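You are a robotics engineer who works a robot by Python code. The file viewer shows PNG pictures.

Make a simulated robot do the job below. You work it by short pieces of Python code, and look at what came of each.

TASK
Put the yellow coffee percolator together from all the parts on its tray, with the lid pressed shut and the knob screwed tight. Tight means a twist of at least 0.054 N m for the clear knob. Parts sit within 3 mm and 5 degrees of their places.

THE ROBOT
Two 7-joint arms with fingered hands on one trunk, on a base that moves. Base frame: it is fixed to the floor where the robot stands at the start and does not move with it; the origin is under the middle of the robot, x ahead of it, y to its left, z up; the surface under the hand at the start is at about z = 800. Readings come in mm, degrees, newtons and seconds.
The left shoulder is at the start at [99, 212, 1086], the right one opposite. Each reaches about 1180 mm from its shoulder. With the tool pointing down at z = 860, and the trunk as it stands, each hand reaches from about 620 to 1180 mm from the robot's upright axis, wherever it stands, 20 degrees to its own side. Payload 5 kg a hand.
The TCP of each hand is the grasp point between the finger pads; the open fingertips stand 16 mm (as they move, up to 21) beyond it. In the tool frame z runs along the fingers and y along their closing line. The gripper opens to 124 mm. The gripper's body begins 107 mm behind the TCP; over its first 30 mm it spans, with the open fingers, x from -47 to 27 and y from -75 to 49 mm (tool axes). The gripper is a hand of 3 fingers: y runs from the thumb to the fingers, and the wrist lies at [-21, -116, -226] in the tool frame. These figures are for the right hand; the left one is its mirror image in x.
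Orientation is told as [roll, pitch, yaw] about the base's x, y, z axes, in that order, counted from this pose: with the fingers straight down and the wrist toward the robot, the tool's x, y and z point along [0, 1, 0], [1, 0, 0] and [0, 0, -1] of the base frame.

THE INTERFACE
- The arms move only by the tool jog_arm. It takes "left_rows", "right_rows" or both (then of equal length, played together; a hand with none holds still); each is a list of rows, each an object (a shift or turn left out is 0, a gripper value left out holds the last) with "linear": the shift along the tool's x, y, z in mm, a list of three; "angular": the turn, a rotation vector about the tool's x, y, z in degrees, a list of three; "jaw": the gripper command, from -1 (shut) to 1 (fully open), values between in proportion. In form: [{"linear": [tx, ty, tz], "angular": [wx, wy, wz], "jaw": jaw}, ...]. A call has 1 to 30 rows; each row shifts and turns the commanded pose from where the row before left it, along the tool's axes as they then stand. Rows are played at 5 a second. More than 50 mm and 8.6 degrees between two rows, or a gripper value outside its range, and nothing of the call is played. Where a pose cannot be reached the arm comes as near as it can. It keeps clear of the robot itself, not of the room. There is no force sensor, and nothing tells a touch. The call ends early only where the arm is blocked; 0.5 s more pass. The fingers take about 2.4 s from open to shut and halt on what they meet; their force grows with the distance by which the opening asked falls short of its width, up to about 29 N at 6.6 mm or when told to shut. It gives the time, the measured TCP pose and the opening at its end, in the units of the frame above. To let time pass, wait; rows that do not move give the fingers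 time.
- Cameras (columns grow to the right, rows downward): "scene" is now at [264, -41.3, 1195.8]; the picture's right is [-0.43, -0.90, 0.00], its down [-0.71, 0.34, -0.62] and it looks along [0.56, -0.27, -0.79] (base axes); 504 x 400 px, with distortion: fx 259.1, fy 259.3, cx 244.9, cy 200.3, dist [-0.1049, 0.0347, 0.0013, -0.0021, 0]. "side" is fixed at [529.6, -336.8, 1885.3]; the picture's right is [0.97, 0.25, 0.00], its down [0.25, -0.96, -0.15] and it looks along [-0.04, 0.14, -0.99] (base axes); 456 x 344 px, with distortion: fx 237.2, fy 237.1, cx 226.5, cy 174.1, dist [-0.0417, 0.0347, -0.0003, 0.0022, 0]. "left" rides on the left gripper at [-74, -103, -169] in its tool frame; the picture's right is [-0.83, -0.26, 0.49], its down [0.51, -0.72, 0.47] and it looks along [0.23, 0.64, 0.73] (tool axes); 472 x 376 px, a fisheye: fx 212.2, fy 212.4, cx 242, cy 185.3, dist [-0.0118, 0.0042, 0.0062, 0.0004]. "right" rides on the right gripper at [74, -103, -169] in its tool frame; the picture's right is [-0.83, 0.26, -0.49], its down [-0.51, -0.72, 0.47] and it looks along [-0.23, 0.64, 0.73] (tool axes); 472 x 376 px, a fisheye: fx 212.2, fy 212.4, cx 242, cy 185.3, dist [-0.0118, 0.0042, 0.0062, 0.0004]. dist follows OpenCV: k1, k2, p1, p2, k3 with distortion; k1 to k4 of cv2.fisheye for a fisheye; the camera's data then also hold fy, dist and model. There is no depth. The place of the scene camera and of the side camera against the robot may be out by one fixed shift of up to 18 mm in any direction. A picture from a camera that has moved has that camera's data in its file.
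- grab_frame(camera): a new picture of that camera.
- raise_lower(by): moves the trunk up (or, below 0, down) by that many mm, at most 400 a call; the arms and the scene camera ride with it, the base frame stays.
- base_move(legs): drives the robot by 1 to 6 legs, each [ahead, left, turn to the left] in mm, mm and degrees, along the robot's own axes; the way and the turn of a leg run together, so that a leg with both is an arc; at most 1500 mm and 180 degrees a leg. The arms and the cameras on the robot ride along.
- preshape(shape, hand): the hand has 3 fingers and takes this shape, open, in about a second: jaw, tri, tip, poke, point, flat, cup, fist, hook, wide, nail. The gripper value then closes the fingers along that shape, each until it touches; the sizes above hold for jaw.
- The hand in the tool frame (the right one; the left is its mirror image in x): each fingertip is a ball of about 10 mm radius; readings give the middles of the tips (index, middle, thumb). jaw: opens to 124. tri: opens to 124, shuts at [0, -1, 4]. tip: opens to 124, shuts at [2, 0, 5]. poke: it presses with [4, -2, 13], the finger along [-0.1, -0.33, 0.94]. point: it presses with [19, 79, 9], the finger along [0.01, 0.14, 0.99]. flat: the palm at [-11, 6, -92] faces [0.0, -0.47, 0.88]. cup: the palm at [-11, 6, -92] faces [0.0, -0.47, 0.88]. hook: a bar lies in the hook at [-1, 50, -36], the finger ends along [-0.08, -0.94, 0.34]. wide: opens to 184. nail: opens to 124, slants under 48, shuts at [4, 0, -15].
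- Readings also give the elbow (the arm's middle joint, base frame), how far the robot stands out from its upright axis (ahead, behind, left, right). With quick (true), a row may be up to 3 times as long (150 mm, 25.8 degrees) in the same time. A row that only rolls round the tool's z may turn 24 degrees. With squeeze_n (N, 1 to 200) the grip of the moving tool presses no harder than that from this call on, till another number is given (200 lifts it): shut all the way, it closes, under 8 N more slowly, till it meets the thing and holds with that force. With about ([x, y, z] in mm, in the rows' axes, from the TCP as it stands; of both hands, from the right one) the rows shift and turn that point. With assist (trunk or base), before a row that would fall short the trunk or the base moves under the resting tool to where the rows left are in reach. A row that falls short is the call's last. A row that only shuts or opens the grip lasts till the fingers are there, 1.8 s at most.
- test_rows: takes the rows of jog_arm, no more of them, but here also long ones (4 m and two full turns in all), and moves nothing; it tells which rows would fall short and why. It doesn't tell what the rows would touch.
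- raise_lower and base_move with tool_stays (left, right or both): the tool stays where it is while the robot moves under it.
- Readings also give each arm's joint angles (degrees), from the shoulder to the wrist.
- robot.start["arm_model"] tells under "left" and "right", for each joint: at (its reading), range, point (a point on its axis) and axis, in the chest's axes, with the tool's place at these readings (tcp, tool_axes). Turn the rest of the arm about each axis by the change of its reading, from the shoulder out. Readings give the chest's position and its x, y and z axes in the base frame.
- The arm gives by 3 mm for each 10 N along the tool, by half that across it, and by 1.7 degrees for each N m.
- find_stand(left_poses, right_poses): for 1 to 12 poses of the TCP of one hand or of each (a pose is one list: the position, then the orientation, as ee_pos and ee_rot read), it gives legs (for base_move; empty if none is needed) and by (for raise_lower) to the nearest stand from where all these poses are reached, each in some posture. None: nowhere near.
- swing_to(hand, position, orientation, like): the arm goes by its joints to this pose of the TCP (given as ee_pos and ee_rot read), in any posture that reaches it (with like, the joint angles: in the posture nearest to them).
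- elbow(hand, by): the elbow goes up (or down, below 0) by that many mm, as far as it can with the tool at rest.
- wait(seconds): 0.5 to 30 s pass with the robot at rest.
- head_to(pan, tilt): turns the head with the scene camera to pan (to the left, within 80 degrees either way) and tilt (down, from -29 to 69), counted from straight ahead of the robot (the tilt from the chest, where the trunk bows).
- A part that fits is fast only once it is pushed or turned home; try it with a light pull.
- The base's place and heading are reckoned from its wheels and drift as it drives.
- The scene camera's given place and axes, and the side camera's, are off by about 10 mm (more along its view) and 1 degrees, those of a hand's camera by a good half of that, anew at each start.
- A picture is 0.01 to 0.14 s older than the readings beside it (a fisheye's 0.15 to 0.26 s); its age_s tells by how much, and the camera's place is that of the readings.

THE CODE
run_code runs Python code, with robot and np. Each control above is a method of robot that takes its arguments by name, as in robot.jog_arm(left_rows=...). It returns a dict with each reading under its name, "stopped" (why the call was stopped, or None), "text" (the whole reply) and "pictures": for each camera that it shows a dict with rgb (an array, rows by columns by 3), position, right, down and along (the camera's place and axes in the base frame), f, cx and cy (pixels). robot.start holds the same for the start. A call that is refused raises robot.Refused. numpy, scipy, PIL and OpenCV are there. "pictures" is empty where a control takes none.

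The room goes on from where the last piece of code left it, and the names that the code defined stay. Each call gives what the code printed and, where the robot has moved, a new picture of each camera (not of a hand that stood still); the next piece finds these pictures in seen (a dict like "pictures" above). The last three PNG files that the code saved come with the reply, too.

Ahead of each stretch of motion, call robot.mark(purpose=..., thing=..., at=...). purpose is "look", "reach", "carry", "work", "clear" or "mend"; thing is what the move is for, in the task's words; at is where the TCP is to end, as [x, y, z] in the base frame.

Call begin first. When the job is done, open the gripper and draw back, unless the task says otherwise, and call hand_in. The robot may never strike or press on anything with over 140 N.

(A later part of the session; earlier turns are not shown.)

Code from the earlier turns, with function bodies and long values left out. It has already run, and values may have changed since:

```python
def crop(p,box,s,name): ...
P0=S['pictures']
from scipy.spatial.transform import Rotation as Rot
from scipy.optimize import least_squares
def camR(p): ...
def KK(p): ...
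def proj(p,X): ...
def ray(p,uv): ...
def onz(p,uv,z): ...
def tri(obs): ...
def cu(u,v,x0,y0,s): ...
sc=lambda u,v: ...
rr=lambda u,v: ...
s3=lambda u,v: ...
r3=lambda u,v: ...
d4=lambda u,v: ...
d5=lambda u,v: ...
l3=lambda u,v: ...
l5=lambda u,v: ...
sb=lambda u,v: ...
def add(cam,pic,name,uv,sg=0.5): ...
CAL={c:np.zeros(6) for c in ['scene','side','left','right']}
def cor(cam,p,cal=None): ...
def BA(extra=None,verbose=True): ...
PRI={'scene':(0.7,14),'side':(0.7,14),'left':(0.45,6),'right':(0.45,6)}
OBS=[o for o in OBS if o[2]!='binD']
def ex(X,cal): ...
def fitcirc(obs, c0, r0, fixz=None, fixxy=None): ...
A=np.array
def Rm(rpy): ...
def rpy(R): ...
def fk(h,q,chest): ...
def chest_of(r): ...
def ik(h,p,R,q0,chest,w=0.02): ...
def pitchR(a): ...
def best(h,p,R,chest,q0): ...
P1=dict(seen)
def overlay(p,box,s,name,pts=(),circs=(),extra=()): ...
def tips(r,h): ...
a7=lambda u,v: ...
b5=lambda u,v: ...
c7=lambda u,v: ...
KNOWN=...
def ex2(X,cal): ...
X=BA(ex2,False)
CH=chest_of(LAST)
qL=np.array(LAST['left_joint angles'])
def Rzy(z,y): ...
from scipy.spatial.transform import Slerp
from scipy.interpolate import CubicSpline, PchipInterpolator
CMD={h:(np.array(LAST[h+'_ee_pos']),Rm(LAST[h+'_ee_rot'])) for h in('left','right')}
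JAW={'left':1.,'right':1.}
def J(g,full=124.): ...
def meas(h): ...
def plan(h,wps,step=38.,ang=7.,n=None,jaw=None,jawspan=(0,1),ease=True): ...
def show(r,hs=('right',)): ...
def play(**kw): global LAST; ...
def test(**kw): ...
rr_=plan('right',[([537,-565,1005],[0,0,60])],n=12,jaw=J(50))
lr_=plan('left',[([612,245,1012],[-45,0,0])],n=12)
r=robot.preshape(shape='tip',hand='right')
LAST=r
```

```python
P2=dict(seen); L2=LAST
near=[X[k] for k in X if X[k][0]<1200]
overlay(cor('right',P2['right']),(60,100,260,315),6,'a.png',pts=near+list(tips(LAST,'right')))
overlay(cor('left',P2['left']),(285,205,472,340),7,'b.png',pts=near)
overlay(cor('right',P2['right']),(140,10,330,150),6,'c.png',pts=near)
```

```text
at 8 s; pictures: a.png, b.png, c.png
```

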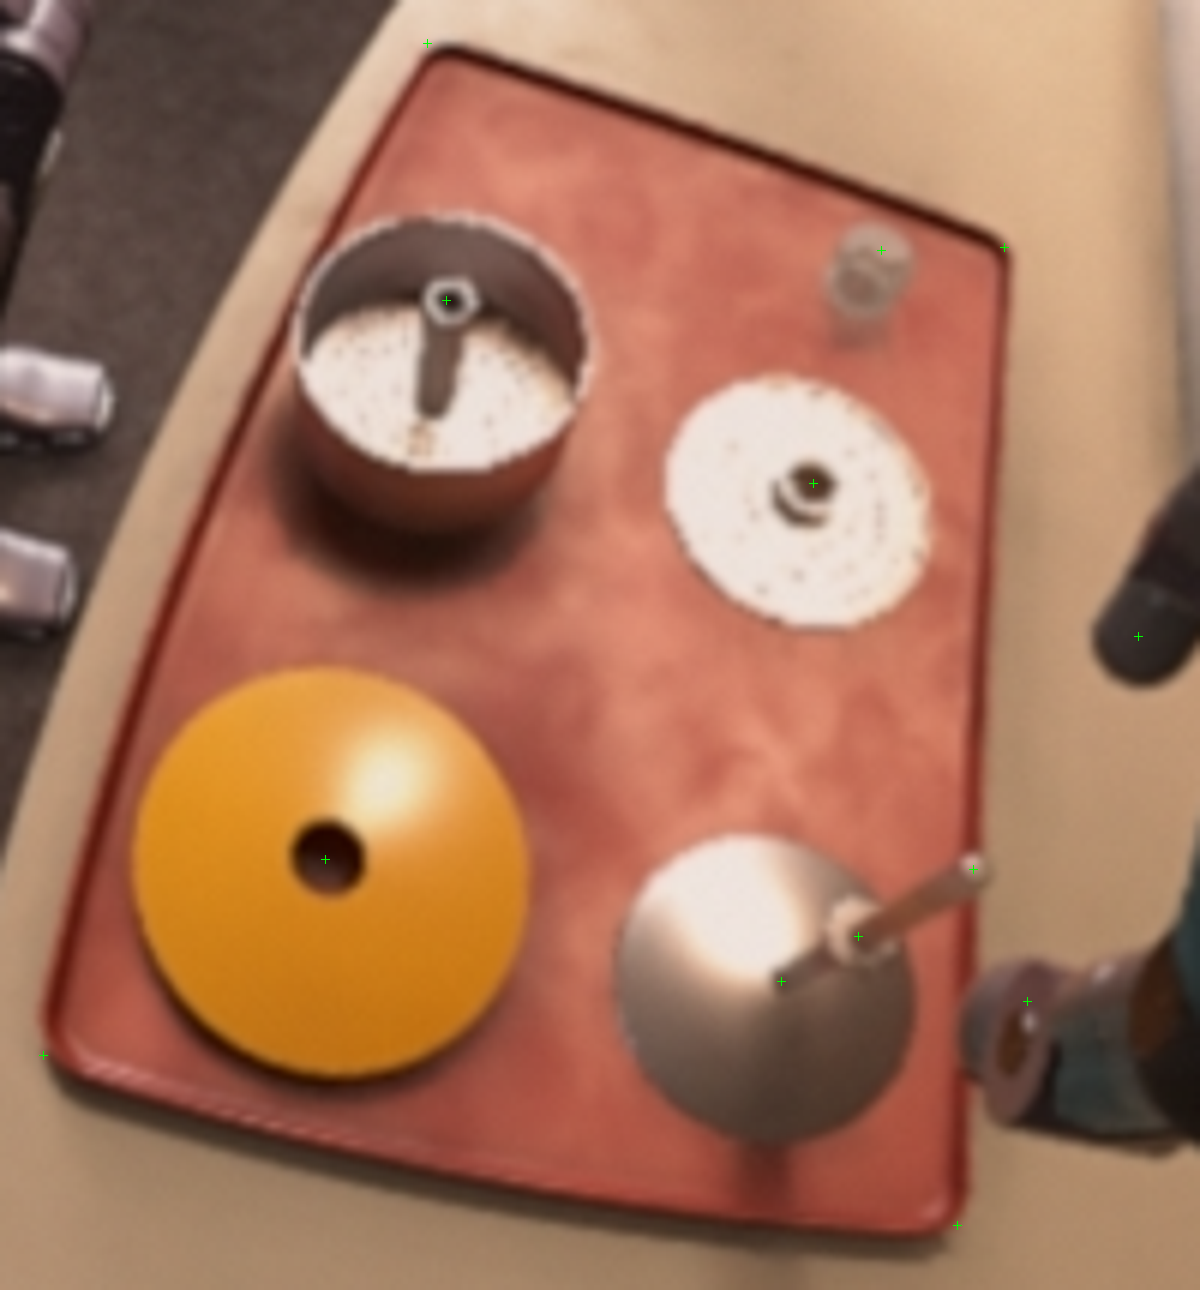

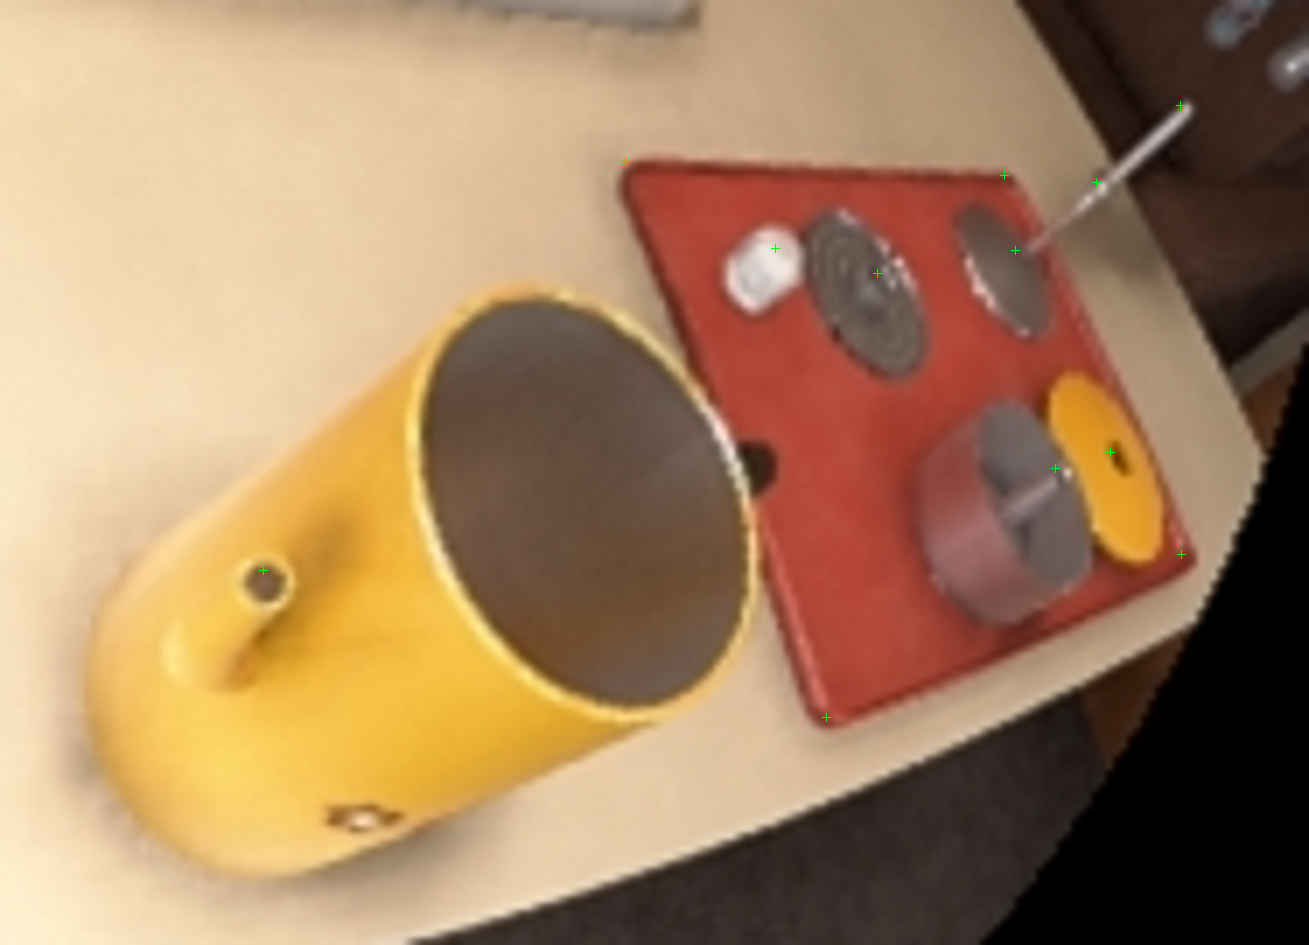

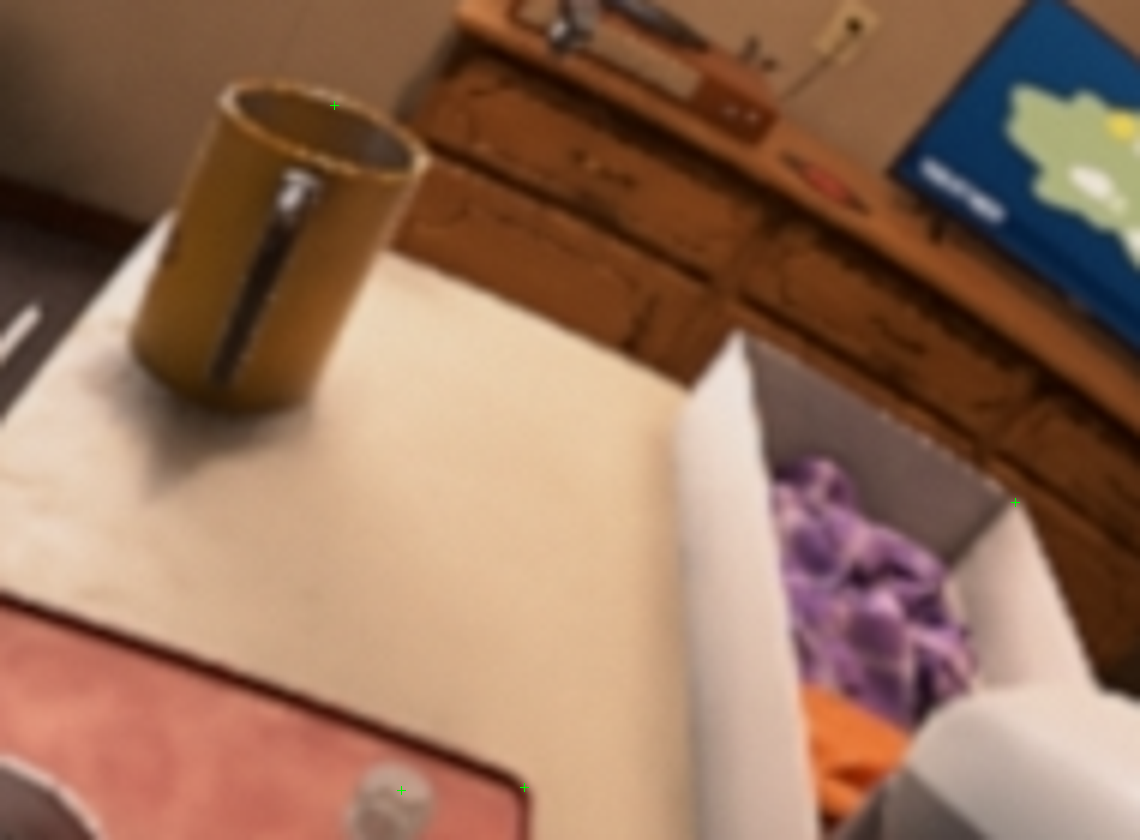

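```python
a6=lambda u,v:cu(u,v,60,100,6); b7=lambda u,v:cu(u,v,285,205,7); c6=lambda u,v:cu(u,v,140,10,6)
for k,uv in dict(stemtop=a6(973,868),collar=a6(863,932),stemfoot=a6(783,982),tubetop=a6(451,301),sprtop=a6(814,482),lidhole=a6(328,857),knobtop=a6(878,252)).items(): add('right',P2['right'],k,uv,0.35)
for k,uv in dict(c1=a6(1008,249),c4=a6(434,45),binC=c6(1018,500)).items(): add('right',P2['right'],k,uv,0.9)
for k,uv in dict(stemtop=b7(1189,107),stemfoot=b7(1026,254),tubetop=b7(1064,476),lidhole=b7(1120,459),knobtop=b7(782,252),spout=b7(265,582)).items(): add('left',P2['left'],k,uv,0.45)
for k,uv in dict(c1=b7(627,163),c2=b7(1014,177),c3=b7(1194,561),c4=b7(827,726)).items(): add('left',P2['left'],k,uv,0.9)
KNOWN.append(('right',P2['right'],tips(L2,'right')[0],a6(1141,640),0.7))
PN={}  # per-picture pose error
def cor(cam,p,cal=None,pn=None):
    c=(CAL[cam] if cal is None else cal)+(PN.get(id(p),0) if pn is None else pn)
    R=camR(p); q=dict(p); q['position']=p['position']+R.T@c[3:]
    q['right'],q['down'],q['along']=Rot.from_rotvec(np.radians(c[:3])).as_matrix()@R; return q
COBS=[]; CIRC={}  # circle edge observations: (cam,pic,name,uvs,sigma); CIRC[name]=[x,y,z,r]
def cres(p,uv,c,r):
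    P=np.atleast_2d(onz(p,uv,c[2])); d=P-c; d=d/np.linalg.norm(d,axis=1)[:,None]
    a=proj(p,c+d*r); t=proj(p,c+d*r+np.cross([0,0,1],d)*0.5)-a; t/=np.linalg.norm(t,axis=1)[:,None]
    e=uv-a; return e[:,0]*t[:,1]-e[:,1]*t[:,0]
def BA(extra=None,verbose=()):
    cams=list(CAL); names=sorted({o[2] for o in OBS if sum(q[2]==o[2] for q in OBS)>1}); cn=sorted({o[2] for o in COBS})
    pics={id(o[1]):(o[0],o[1]) for o in OBS+COBS+KNOWN}; ids=list(pics)
    X0=[tri([(cor(o[0],o[1]),o[3]) for o in OBS if o[2]==n])[0] for n in names]
    x0=np.r_[np.concatenate([CAL[c] for c in cams]),np.ravel([PN.get(i,np.zeros(6)) for i in ids]),np.ravel(X0),np.ravel([CIRC[n] for n in cn])]
    i1=24+6*len(ids); i2=i1+3*len(names)
    G={i:[o for o in OBS if id(o[1])==i and o[2] in names] for i in ids}
    def un(x): return {c:x[6*i:6*i+6] for i,c in enumerate(cams)},dict(zip(ids,x[24:i1].reshape(-1,6))),dict(zip(names,x[i1:i2].reshape(-1,3))),dict(zip(cn,x[i2:].reshape(-1,4)))
    def f(x):
        cal,pn,X,C=un(x); r=[]
        Q={i:cor(c,p,cal[c],pn[i]) for i,(c,p) in pics.items()}
        for i,g in G.items():
            if g: r.append(((proj(Q[i],[X[o[2]] for o in g])-np.array([o[3] for o in g]))/np.array([o[4] for o in g])[:,None]).ravel())
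            hand=pics[i][0] in('left','right'); r.append(pn[i]/np.repeat([0.1,0.5] if hand else [0.03,0.4],3))
        for c,p,n,uv,sg in COBS: r.append(cres(Q[id(p)],uv,C[n][:3],C[n][3])/sg)
        for c,p,Xk,uv,sg in KNOWN: r.append((proj(Q[id(p)],Xk)[0]-uv)/sg)
        for c in cams: r.append(cal[c]/np.repeat(PRI[c],3))
        if extra: r.append(np.array(extra(X,C)))
        return np.concatenate(r)
    s=least_squares(f,x0,x_scale='jac',max_nfev=8)
    sd=np.sqrt(np.diag(np.linalg.inv(s.jac.T@s.jac))); cal,pn,X,C=un(s.x); _,_,sX,sC=un(sd)
    CAL.update(cal);PN.update(pn);CIRC.update(C)
    for i,c in enumerate(cams): print(c,CAL[c],sd[6*i:6*i+6])
    for n in verbose: print(n,X[n].round(1),sX[n].round(1),[ (o[0][:2],*(proj(cor(o[0],o[1]),X[n])[0]-o[3]).round(1).tolist()) for o in OBS if o[2]==n])
    for n in cn: print(n,C[n].round(1),sC[n].round(1),[(o[0][:2],round(float(np.sqrt(np.mean(cres(cor(o[0],o[1]),o[3],C[n][:3],C[n][3])**2))),2)) for o in COBS if o[2]==n])
    print('cost',s.cost,len(s.fun)-len(s.x)); return X
def addc(cam,p,n,uvs,sg=0.45): COBS.append((cam,p,n,np.array(uvs,float),sg))
CIRC.update(pot=A([533,33,952,55.5]),lid=A([410,-531,816,57.]),bask=A([436.5,-376,847,47.5]),spr=A([567,-400,809,49.]),foot=A([537,-565,808,46.5]))
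addc('scene',P0['scene'],'pot',[sb(*q) for q in [(222,305),(240,245),(310,160),(420,100),(520,85),(610,103),(660,160),(664,220),(615,300),(500,380),(380,407),(280,395),(235,350)]])
addc('side',P0['side'],'pot',[d5(*q) for q in [(438,180),(457,133),(503,115),(548,133),(568,178),(550,224),(503,243),(455,225)]])
addc('left',P2['left'],'pot',[b7(*q) for q in [(406,430),(430,340),(520,281),(610,305),(700,390),(755,510),(752,620),(705,700),(620,725),(510,680),(435,570)]])
addc('scene',P0['scene'],'lid',[sc(*q) for q in [(786,520),(810,478),(870,463),(950,478),(1030,530),(1071,605),(1050,650),(980,668),(890,645),(815,585)]])
addc('right',P0['right'],'lid',[rr(*q) for q in [(348,830),(380,735),(480,685),(590,730),(648,865),(610,960),(510,1000),(400,950)]])
addc('right',P2['right'],'lid',[a6(*q) for q in [(131,865),(185,725),(320,665),(470,730),(531,885),(475,1025),(340,1080),(195,1015)]])
addc('scene',P0['scene'],'bask',[sc(*q) for q in [(514,560),(540,510),(605,494),(690,512),(755,565),(775,625),(745,672),(680,687),(590,665),(530,610)]])
addc('right',P0['right'],'bask',[rr(*q) for q in [(72,540),(100,450),(190,398),(270,440),(299,520),(265,610),(170,662),(100,625)]])
addc('right',P2['right'],'bask',[a6(*q) for q in [(294,335),(335,250),(440,211),(550,255),(593,350),(550,435),(450,471),(340,430)]])
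addc('scene',P0['scene'],'spr',[sc(*q) for q in [(331,425),(355,380),(410,363),(490,380),(550,455),(525,498),(465,513),(375,485)]])
addc('right',P0['right'],'spr',[rr(*q) for q in [(325,350),(360,268),(440,234),(515,265),(541,330),(505,415),(425,447),(350,415)]])
addc('right',P2['right'],'spr',[a6(*q) for q in [(664,485),(700,405),(785,372),(885,420),(932,520),(900,598),(820,631),(715,590)]])
addc('scene',P0['scene'],'foot',[sc(*q) for q in [(648,360),(670,325),(715,315),(845,400),(825,433),(775,442),(690,415)]])
addc('right',P0['right'],'foot',[rr(*q) for q in [(603,605),(635,525),(705,496),(805,540),(831,620),(800,692),(720,722),(635,682)]])
addc('right',P2['right'],'foot',[a6(*q) for q in [(615,975),(650,878),(745,832),(830,858),(916,1000),(875,1103),(775,1146),(665,1095)]])
def ex3(X,C):
    r=ex(X,None)
    for a,b in(('lid','lidhole'),('bask','tubetop'),('spr','sprtop'),('foot','stemtop')): r+=list((C[a][:2]-X[b][:2])/0.2)
    return r
X=BA(ex3,('stemtop','collar','stemfoot','tubetop','sprtop','lidhole','knobtop','spout','c1'))
```

```text
scene [  0.22   0.51  -0.75 -12.28  17.03   0.03] [0.12 0.15 0.13 2.39 1.52 1.38]
side [-0.63  0.21  0.05  2.67 -6.81 -9.87] [0.3  0.28 0.18 5.13 5.61 2.84]
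left [-0.04  0.51  0.29  1.57 -0.73 -0.04] [0.16 0.19 0.18 2.46 1.96 2.13]
right [-0.11 -0.   -0.26  4.4  -2.37  4.43] [0.15 0.15 0.16 0.9  0.92 1.24]
stemtop [ 537.5 -564.6  952.3] [0.8 0.6 1.1] [('sc', -0.1, -0.3), ('ri', -0.1, 0.6), ('si', -0.2, -0.2), ('sc', 0.0, 0.4), ('ri', 0.3, -0.0), ('le', 0.2, 0.2)]
collar [ 537.5 -564.4  887. ] [0.8 0.7 1.3] [('sc', -0.2, -0.4), ('ri', 0.2, 0.1), ('si', -0.0, -0.1), ('sc', -0.2, -0.1), ('ri', -0.3, 0.2)]
stemfoot [ 537.3 -565.3  821.3] [0.9 0.8 1.6] [('sc', 0.3, -0.2), ('ri', 0.1, -0.1), ('sc', -0.1, 0.0), ('ri', 0.0, -0.3), ('le', -0.3, 0.1)]
tubetop [ 436.3 -375.3  863.8] [1.  0.9 1.2] [('sc', 0.0, 0.1), ('ri', 0.3, 0.1), ('si', -0.1, 0.3), ('sc', 0.2, -0.0), ('ri', -0.2, -0.1), ('le', 0.1, -0.3)]
sprtop [ 567.  -398.5  820.6] [1.  0.7 1.4] [('sc', 0.2, 0.4), ('ri', -0.3, 0.0), ('si', 0.0, 0.2), ('sc', -0.2, -0.1), ('ri', 0.0, -0.2)]
lidhole [ 410.2 -530.6  824.8] [0.8 0.8 1.4] [('sc', 0.1, 0.4), ('ri', 0.1, -0.1), ('si', 0.0, 0.1), ('sc', 0.2, -0.3), ('ri', 0.0, 0.0), ('le', -0.0, -0.2)]
knobtop [ 598.5 -299.9  832.4] [1.3 1.  1.4] [('sc', 0.3, 1.0), ('ri', -0.2, -0.0), ('si', 0.5, -0.1), ('le', 0.8, 0.4), ('sc', 0.2, 0.3), ('ri', 0.6, -0.1), ('le', -0.2, 0.2)]
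spout [543.7 125.  943.8] [2.1 1.5 1.6] [('si', 0.1, 0.3), ('sc', -0.2, 0.3), ('sc', 0.0, -0.2), ('le', -0.0, 0.1)]
c1 [ 671.3 -263.5  810.3] [1.6 1.2 1.5] [('sc', 0.1, 0.3), ('ri', 0.8, -0.2), ('si', 0.0, 0.0), ('le', -0.3, 0.4), ('sc', 0.3, -0.2), ('ri', -0.1, -0.2), ('le', 0.4, 0.1)]
bask [ 436.3 -375.4  847.4   48.1] [1.  0.9 1.2 0.2] [('sc', 0.32), ('ri', 0.41), ('ri', 0.25)]
foot [ 537.5 -564.6  806.7   47.1] [0.8 0.7 1.4 0.3] [('sc', 0.28), ('ri', 0.18), ('ri', 0.33)]
lid [ 410.2 -530.6  815.6   57.8] [0.8 0.8 1.3 0.2] [('sc', 0.4), ('ri', 0.25), ('ri', 0.23)]
pot [531.8  36.9 955.2  55.7] [1.8 1.4 1.3 0.3] [('sc', 0.32), ('si', 0.28), ('le', 0.25)]
spr [ 567.  -398.5  809.    50. ] [1.  0.7 1.3 0.3] [('sc', 0.34), ('ri', 0.17), ('ri', 0.5)]
cost 71.73195079243108 266
at 8 s; pictures: none, as the robot has not moved
```

```python
robot.mark(purpose="reach",thing="pump stem",at=[537.5,-564.5,942])
play(right_rows=plan('right',[([538.0,-563.8,943],[0.2,0.2,60])],n=5,jaw=J(26)))
```

```text
t 9.5 stopped None
right [538.6, -563.3, 942.8] [0.4, -0.2, 59.9] cmd [ 538.  -563.8  943. ] [ 0.2  0.2 60. ] gap 25.8 [[2.2, 20.2, 4.8], [-12.7, -4.0, -57.2], [1.9, -21.7, 1.8]] q [21.3, 55.5, 21.8, 99.5, 89.7, -93.2, -56.8] elbow [87.5, -611.9, 1022.1]
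at 9 s; pictures: scene, right, side
```

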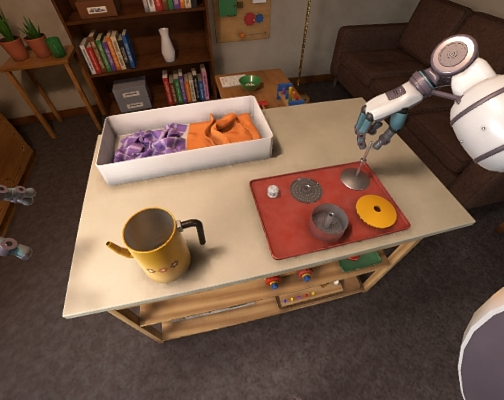

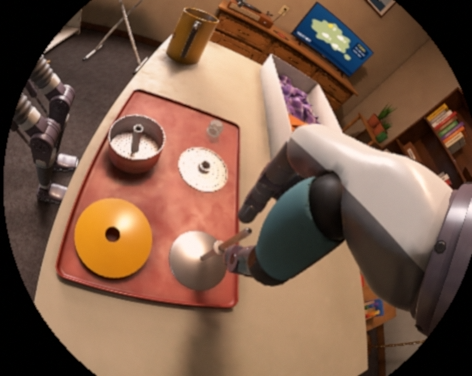

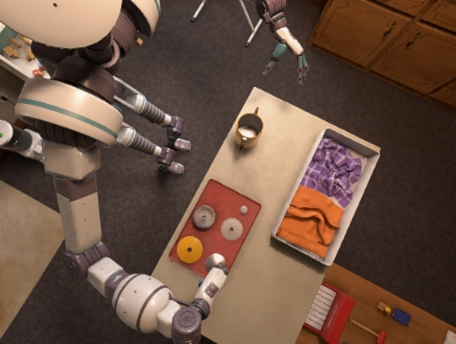

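```python
P3=dict(seen); L3=LAST
near=[X[k] for k in X if X[k][0]<1200]
overlay(cor('right',P3['right']),(140,170,320,340),6,'a.png',pts=near+list(tips(LAST,'right')),circs=[(CIRC[k][:3],CIRC[k][3]) for k in CIRC])
overlay(cor('scene',P3['scene']),(330,100,420,200),9,'b.png',pts=near+list(tips(LAST,'right')))
print(tips(LAST,'right'))
```

```text
[[ 546.81 -544.69  938.09]
 [ 547.83 -573.5   999.9 ]
 [ 526.07 -581.11  940.94]]
at 9 s; pictures: a.png, b.png
```

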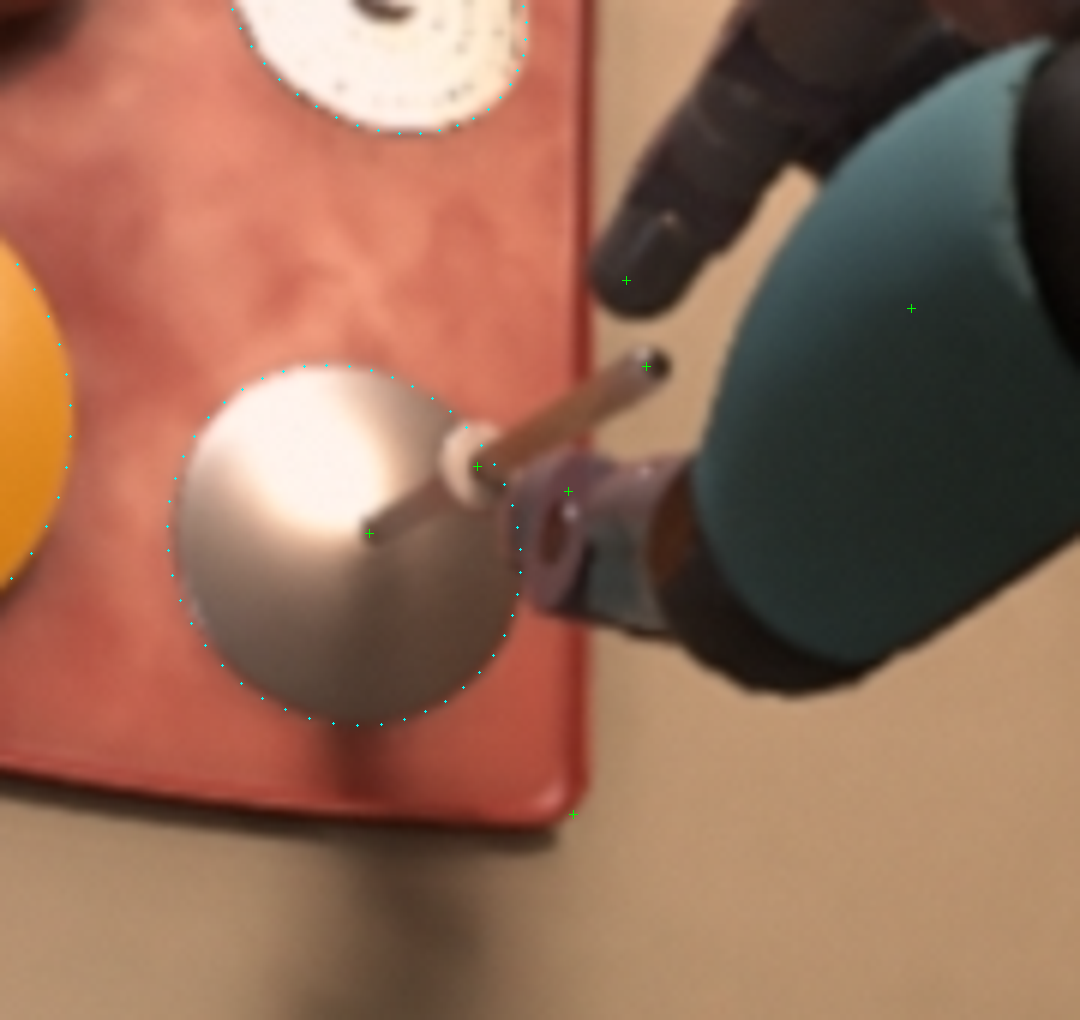

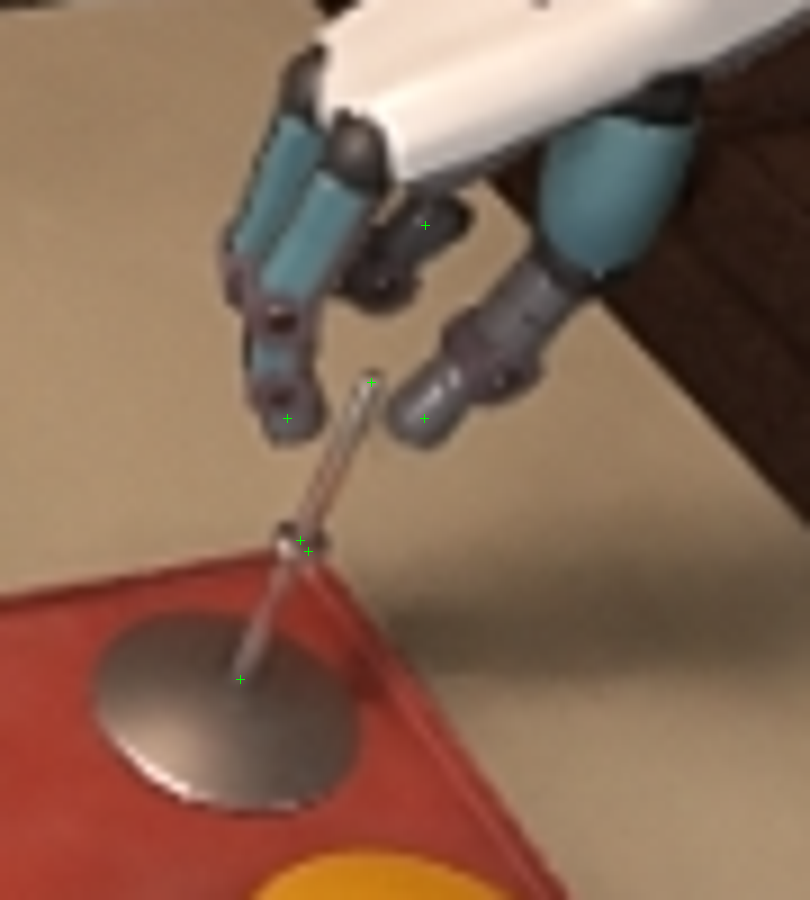

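```python
robot.mark(purpose="reach",thing="pump stem",at=[540,-565,943])
rows=plan('right',[(CMD['right'][0]+[1.3,-1.8,0],None)],n=1,jaw=J(18))+[{'jaw':-1}]
play(right_rows=rows,squeeze_n=14); print(tips(LAST,'right'))
```

```text
t 11.4 stopped None
right [539.8, -566.5, 943.6] [0.4, -0.2, 59.9] cmd [ 539.3 -565.6  943. ] [ 0.2  0.2 60. ] gap 3.3 [[4.5, 9.4, 5.5], [-12.3, -3.6, -64.7], [-0.1, -12.6, 3.5]] q [21.6, 55.6, 21.6, 99.1, 89.7, -93.2, -57.1] elbow [89.3, -614.0, 1023.8]
[[ 540.6  -556.08  938.16]
 [ 548.91 -576.2  1008.2 ]
 [ 533.55 -577.43  940.06]]
at 11 s; pictures: scene, right, side
```

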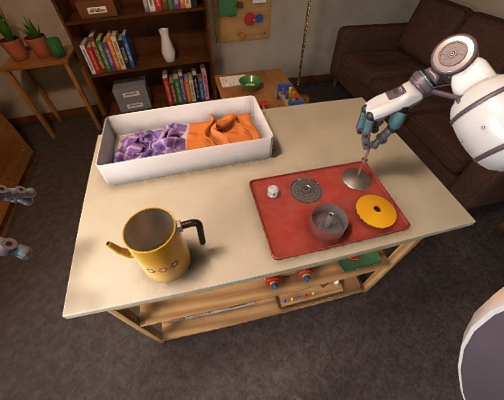

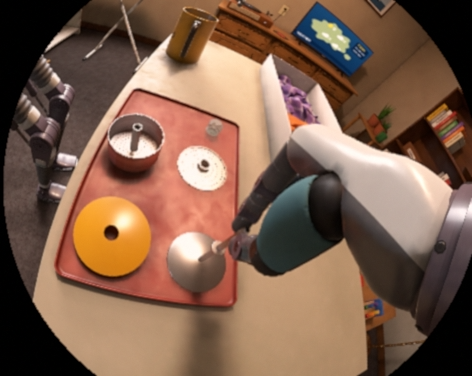

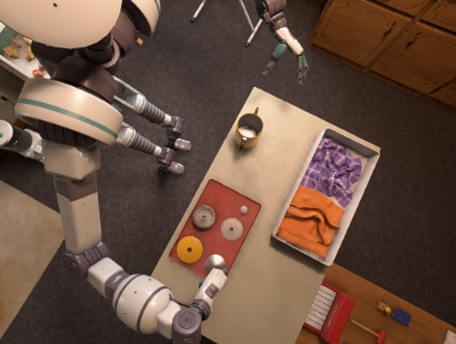

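```python
P4=dict(seen); L4=LAST
overlay(cor('right',P4['right']),(150,180,300,310),7,'a.png',pts=near+list(tips(LAST,'right')),circs=[(CIRC[k][:3],CIRC[k][3]) for k in CIRC])
overlay(cor('scene',P4['scene']),(330,100,420,200),9,'b.png',pts=near+list(tips(LAST,'right')),circs=[(CIRC[k][:3],CIRC[k][3]) for k in CIRC])
```

```text
at 11 s; pictures: a.png, b.png
```

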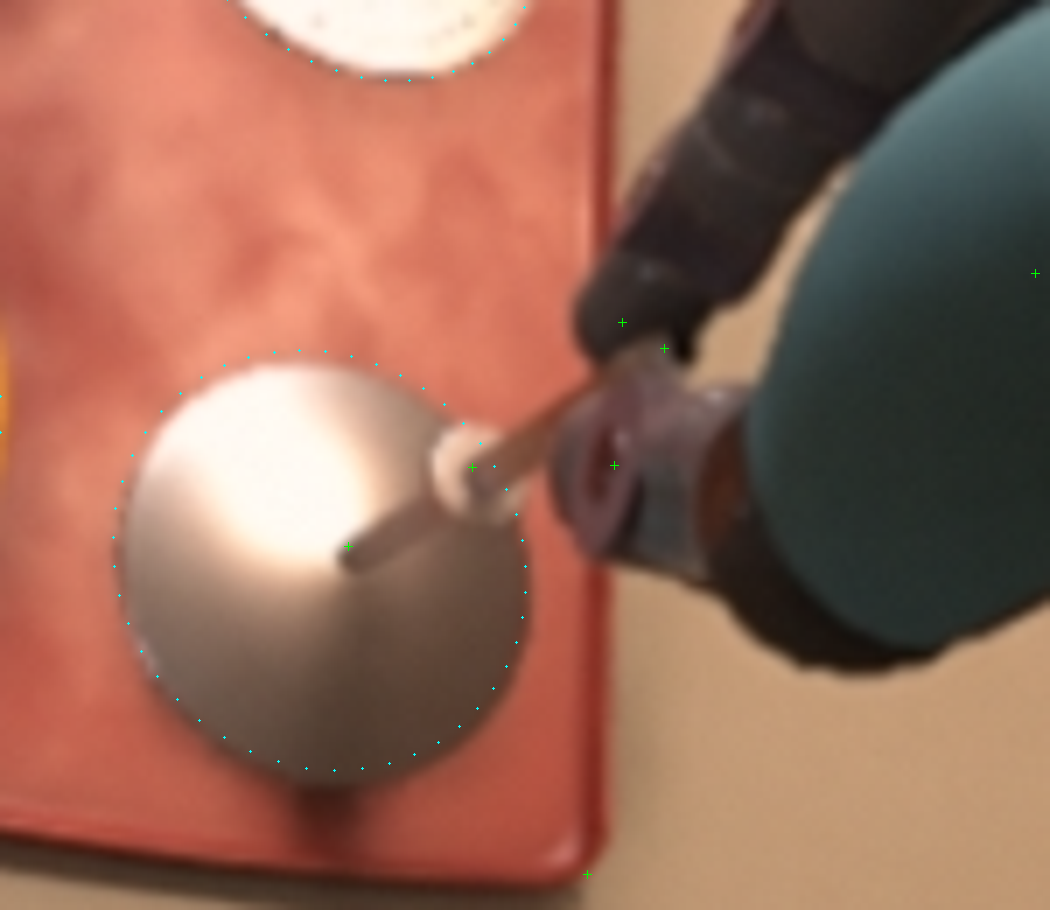

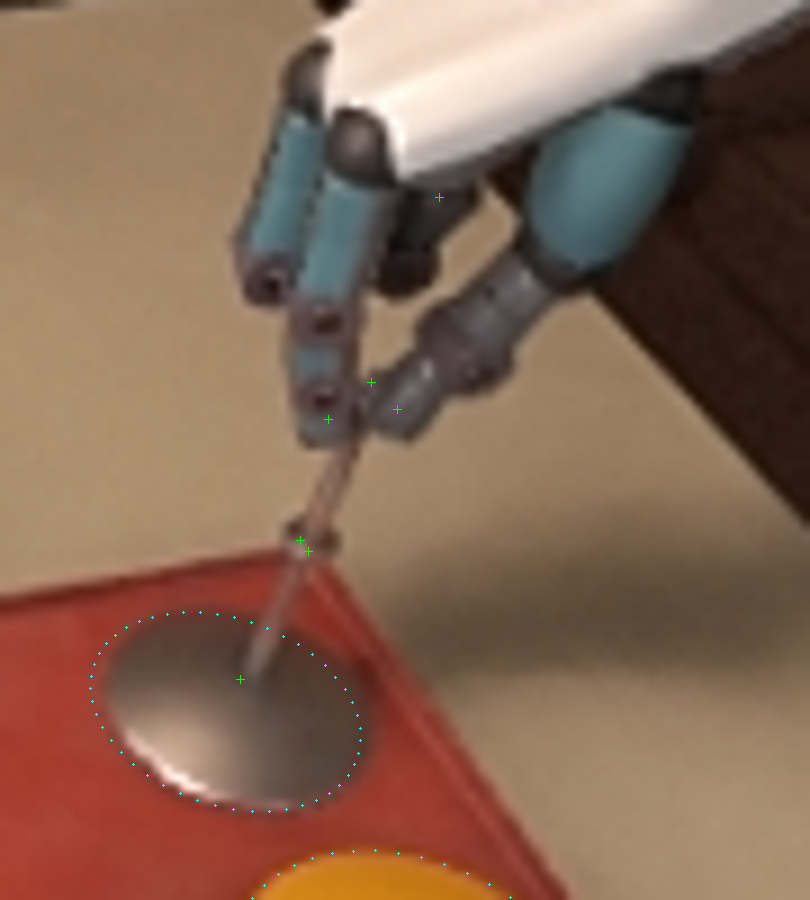

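```python
rows=plan('right',[([539.3,-565,985],None),([537,-440,1085],[0,0,66]),([533,-120,1120],[0,0,78]),([533.5,37,1120],[0,0,85])],step=34)
print(len(rows)); t=test(right_rows=rows)
if 'every row' in t:
    robot.mark(purpose="carry",thing="pump stem",at=[533,37,1120])
    play(right_rows=rows)
```

```text
22
every row is in reach
right fingertips at the last pose, as now bent (base frame): [[530.0, 46.0, 1116.0], [546.0, 31.0, 1185.0], [532.0, 23.0, 1117.0]]
t 16.3 stopped None
right [534.2, 37.3, 1121.3] [-0.1, 0.1, 84.9] cmd [ 533.5   37.  1120. ] [ 0. -0. 85.] gap 3.1 [[4.5, 9.4, 5.5], [-12.9, -2.3, -71.3], [1.3, -12.7, 3.1]] q [76.9, 23.9, -38.1, 122.5, 79.3, -97.9, -5.9] elbow [437.1, -383.2, 1046.0]
at 16 s; pictures: scene, right, side
```

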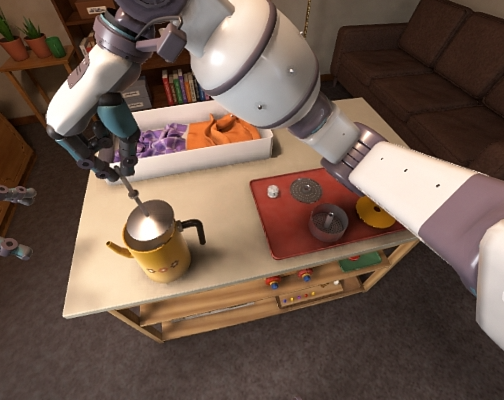

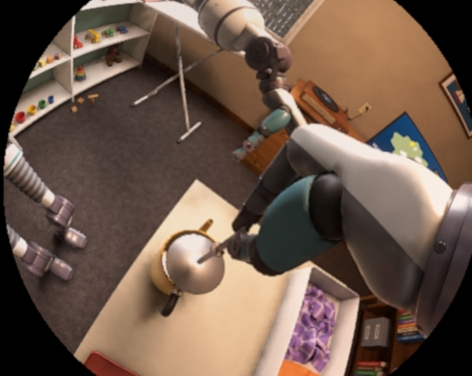

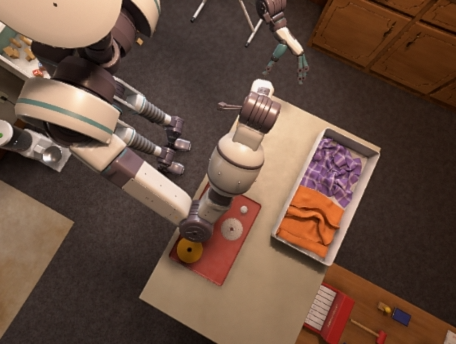

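```python
def grab(*cs):
    out={}
    for c in cs: out[c]=robot.grab_frame(camera=c)['pictures'][c]
    return out
P5=dict(seen); P5.update(grab('left')); L5=LAST
tp=tips(LAST,'right'); mid=(tp[0]+tp[2])/2; print(mid)
foot=np.r_[mid[:2],LAST['right_ee_pos'][2]-137]
cs=[(CIRC['pot'][:3],CIRC['pot'][3]),(foot,47.1)]; ps=[foot+[0,0,14.6],foot+[0,0,80.3],foot+[0,0,145.6],X['spout']]
overlay(cor('right',P5['right']),(140,200,270,325),8,'a.png',pts=ps,circs=cs)
overlay(cor('scene',P5['scene']),(90,150,215,290),8,'b.png',pts=ps,circs=cs)
overlay(cor('left',P5['left']),(300,180,472,330),7,'c.png',pts=ps,circs=cs)
```

```text
[ 531.17   35.91 1117.  ]
at 16 s; pictures: a.png, b.png, c.png
```

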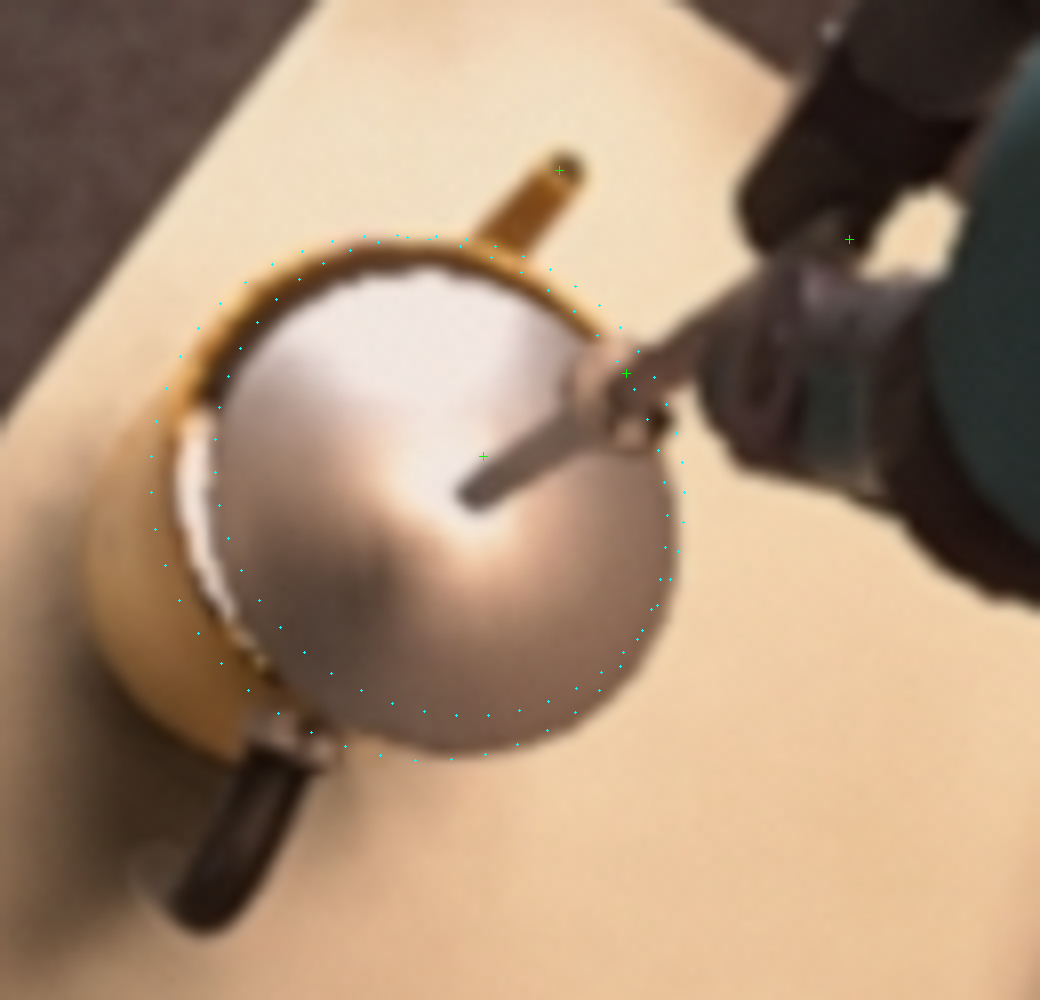

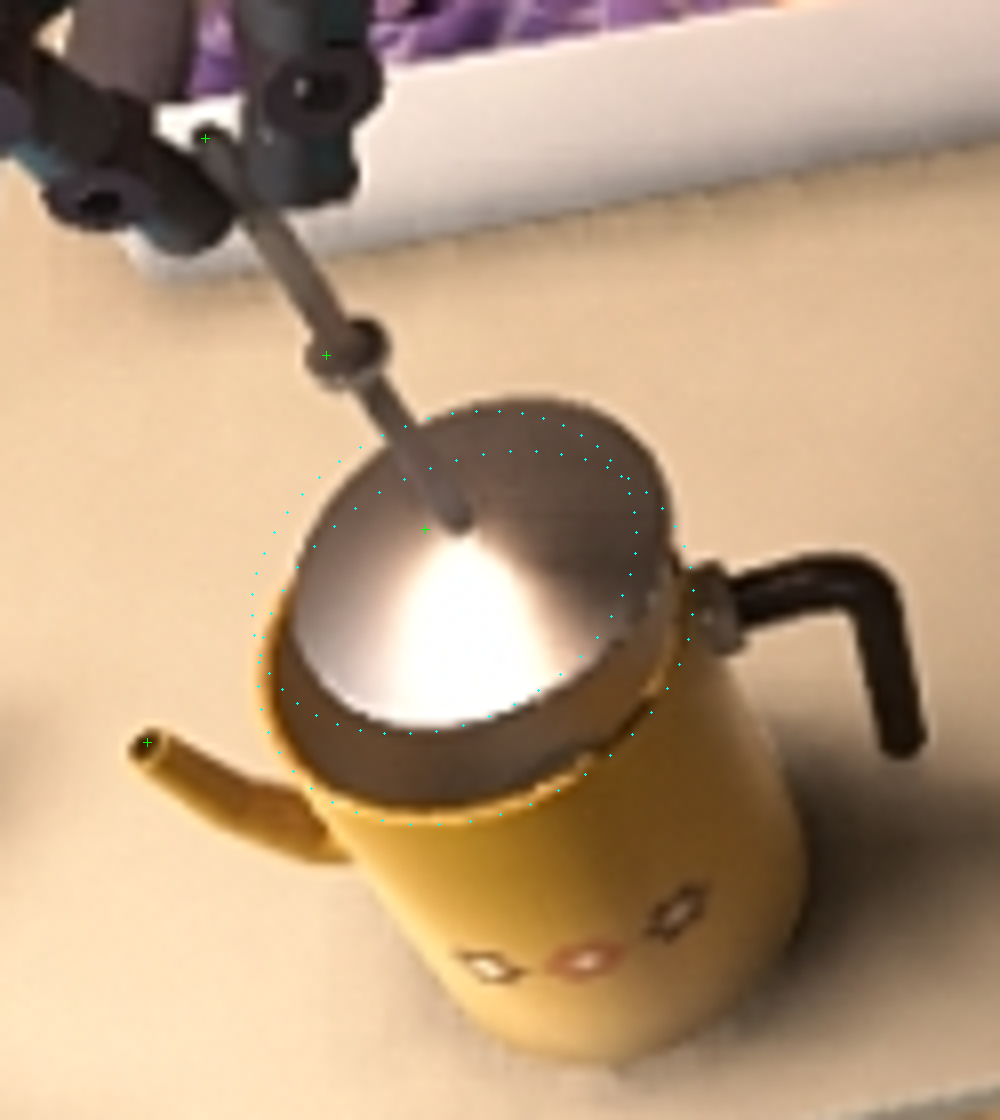

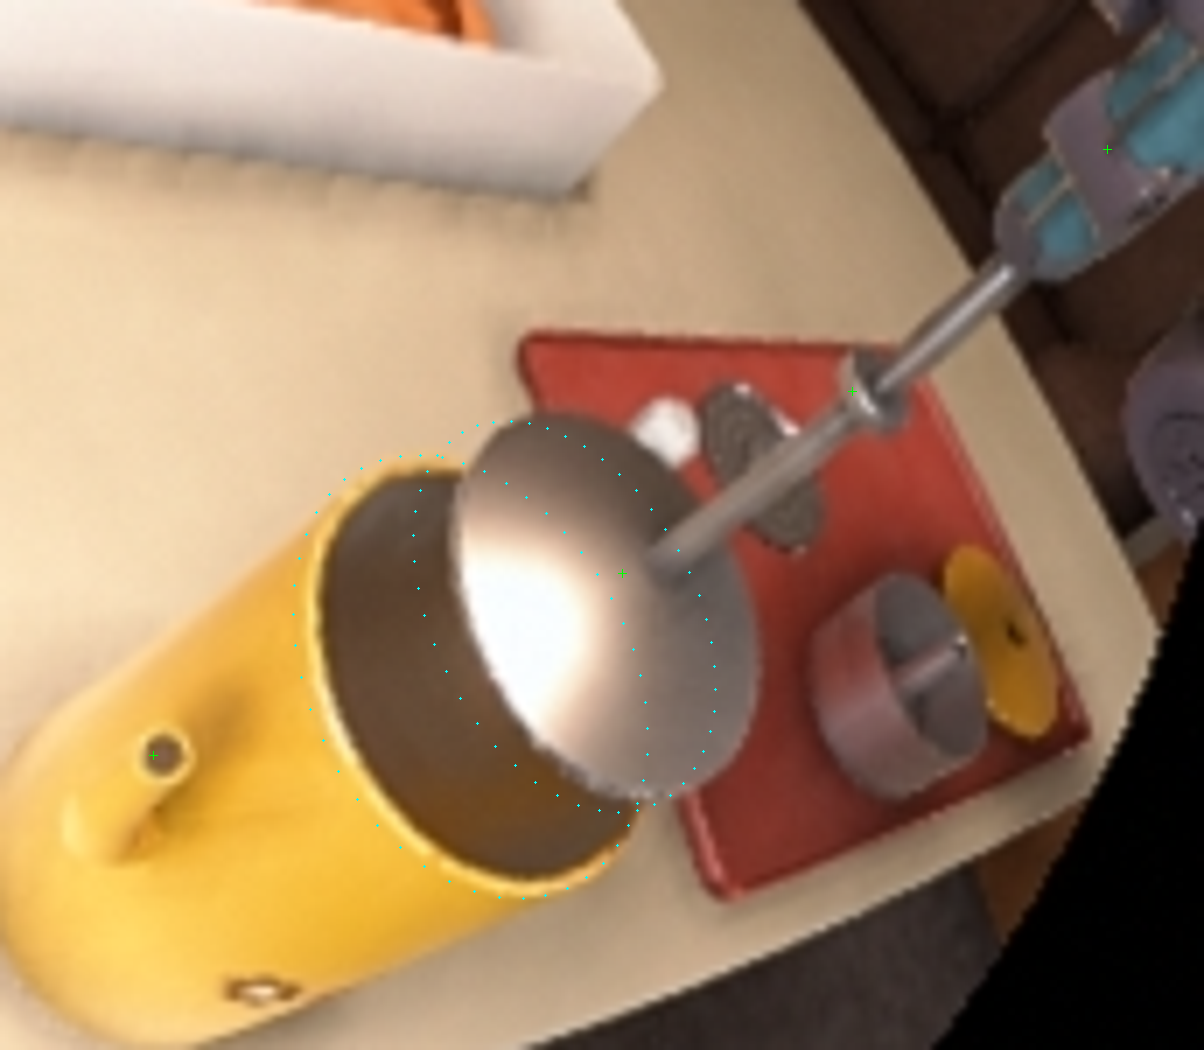

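```python
a8=lambda u,v:cu(u,v,140,200,8); b8=lambda u,v:cu(u,v,90,150,8); c7=lambda u,v:cu(u,v,300,180,7)
print(P5['left']['position'],P2['left']['position'],P5['left']['along']*100,P2['left']['along']*100)
add('right',P5['right'],'spout',a8(565,170),0.35); add('scene',P5['scene'],'spout',b8(146,746),0.35); add('left',P5['left'],'spout',c7(162,756),0.35)
add('left',P5['left'],'tubetop',c7(958,648),0.45); add('left',P5['left'],'lidhole',c7(1015,632),0.45)
addc('left',P5['left'],'pot',[c7(*q) for q in [(420,455),(350,483),(310,545),(302,610),(330,745),(410,850),(525,897),(600,872)]])
addc('scene',P5['scene'],'pot',[b8(*q) for q in [(270,610),(256,670),(280,755),(340,810),(425,826),(520,808),(600,765),(660,700),(688,630)]])
addc('right',P5['right'],'pot',[a8(*q) for q in [(170,400),(225,300),(300,252),(400,232),(550,270),(600,310)]],0.7)
X=BA(ex3,('spout','tubetop','lidhole'))
def axisR(t): return Rot.from_rotvec(np.radians([t[0],t[1],0])).as_matrix()
def cres3(p,uv,c,r,R):
    n=R[:,2]; ry=ray(p,uv); t=((c-p['position'])@n)/(ry@n); P=p['position']+ry*t[:,None]
    d=P-c; d/=np.linalg.norm(d,axis=1)[:,None]
    a=proj(p,c+d*r); t=proj(p,c+d*r+np.cross(n,d)*0.5)-a; t/=np.linalg.norm(t,axis=1)[:,None]
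    e=uv-a; return e[:,0]*t[:,1]-e[:,1]*t[:,0]
def fitpose(b0,pobs,cobs,prior=None):
    # pobs: (pic,uv,height); cobs:(pic,uvs,height,radius)
    def f(x):
        R=axisR(x[3:]); r=[]
        for p,uv,h in pobs: r+=list(proj(p,x[:3]+R[:,2]*h)[0]-uv)
        for p,uv,h,rad in cobs: r+=list(cres3(p,np.array(uv),x[:3]+R[:,2]*h,rad,R))
        if prior: r+=list(prior(x,R))
        return np.array(r)
    s=least_squares(f,np.r_[b0,0,0]); sd=np.sqrt(np.diag(np.linalg.inv(s.jac.T@s.jac)))*0.4
    print('base',s.x[:3],'tilt rx,ry',s.x[3:],'sd',sd,'rms',np.sqrt(np.mean(s.fun**2)).round(2)); return s.x[:3],axisR(s.x[3:])[:,2]
Q={k:cor(k,P5[k]) for k in P5}
b,n=fitpose(foot,[(Q['scene'],b8(207,135),145.6),(Q['scene'],b8(347,352),80.3),(Q['scene'],b8(457,519),14.6),(Q['right'],a8(618,394),80.3),(Q['right'],a8(474,495),14.6),(Q['left'],c7(873,392),80.3),(Q['left'],c7(662,560),14.6)],
 [(Q['right'],[a8(*q) for q in [(213,470),(260,340),(340,283),(430,269),(550,310),(681,540),(640,665),(560,730),(460,757),(340,725)]],0,47.1),
  (Q['scene'],[b8(*q) for q in [(291,610),(330,505),(440,412),(530,395),(630,430),(672,520),(620,640),(520,710),(420,729),(330,695)]],0,47.1),
  (Q['left'],[c7(*q) for q in [(450,530),(475,450),(550,410),(660,462),(758,660),(730,760),(650,799),(560,765),(480,660)]],0,47.1)])
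print(n,b+n*132)
```

```text
[ 509.2  312.  1184.6] [ 509.9  312.7 1184.8] [ 64.21 -35.49 -67.95] [ 64.16 -35.35 -68.08]
scene [  0.19   0.4   -0.85 -14.55  17.14  -0.04] [0.11 0.12 0.09 1.73 1.36 1.08]
side [ -0.61   0.17  -0.06   2.82  -7.98 -11.43] [0.29 0.28 0.13 4.96 5.54 2.51]
left [-0.06  0.48  0.18 -0.93 -2.06  0.02] [0.15 0.16 0.14 1.94 1.5  1.72]
right [-0.05 -0.05 -0.37  4.16 -2.47  4.14] [0.14 0.14 0.13 0.86 0.87 1.15]
spout [545.  126.  943.4] [1.3 1.1 1.4] [('si', 0.0, 0.4), ('sc', 0.2, 0.4), ('sc', 0.1, -0.1), ('le', 0.2, 0.2), ('ri', 0.2, -0.3), ('sc', 0.1, -0.2), ('le', -0.1, 0.0)]
tubetop [ 436.7 -374.6  863.3] [0.8 0.7 1.1] [('sc', 0.0, 0.1), ('ri', 0.3, 0.1), ('si', -0.1, 0.3), ('sc', 0.2, 0.0), ('ri', -0.2, -0.1), ('le', 0.1, -0.3), ('le', 0.2, -0.0)]
lidhole [ 410.  -530.1  824.3] [0.8 0.7 1.3] [('sc', 0.1, 0.4), ('ri', 0.1, -0.1), ('si', 0.0, 0.0), ('sc', 0.2, -0.3), ('ri', 0.0, 0.0), ('le', -0.0, -0.2), ('le', -0.1, -0.1)]
bask [ 436.6 -374.6  846.9   48.2] [0.8 0.7 1.1 0.2] [('sc', 0.33), ('ri', 0.41), ('ri', 0.25)]
foot [ 537.5 -564.6  806.2   47.2] [0.8 0.6 1.3 0.2] [('sc', 0.28), ('ri', 0.18), ('ri', 0.33)]
lid [ 410.  -530.2  815.1   58. ] [0.8 0.7 1.2 0.2] [('sc', 0.41), ('ri', 0.25), ('ri', 0.23)]
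pot [532.9  38.3 955.2  55.8] [1.1 1.  1.2 0.3] [('sc', 0.33), ('si', 0.28), ('le', 0.26), ('le', 0.17), ('sc', 0.14), ('ri', 0.62)]
spr [ 567.5 -398.1  808.5   50.1] [0.9 0.7 1.2 0.2] [('sc', 0.34), ('ri', 0.16), ('ri', 0.5)]
cost 78.49290436314848 299
base [530.69  27.44 985.95] tilt rx,ry [-3.31 -0.19] sd [0.18 0.18 0.22 0.19 0.21] rms 0.43
[-0.    0.06  1.  ] [ 530.25   35.08 1117.72]
at 16 s; pictures: none, as the robot has not moved
```

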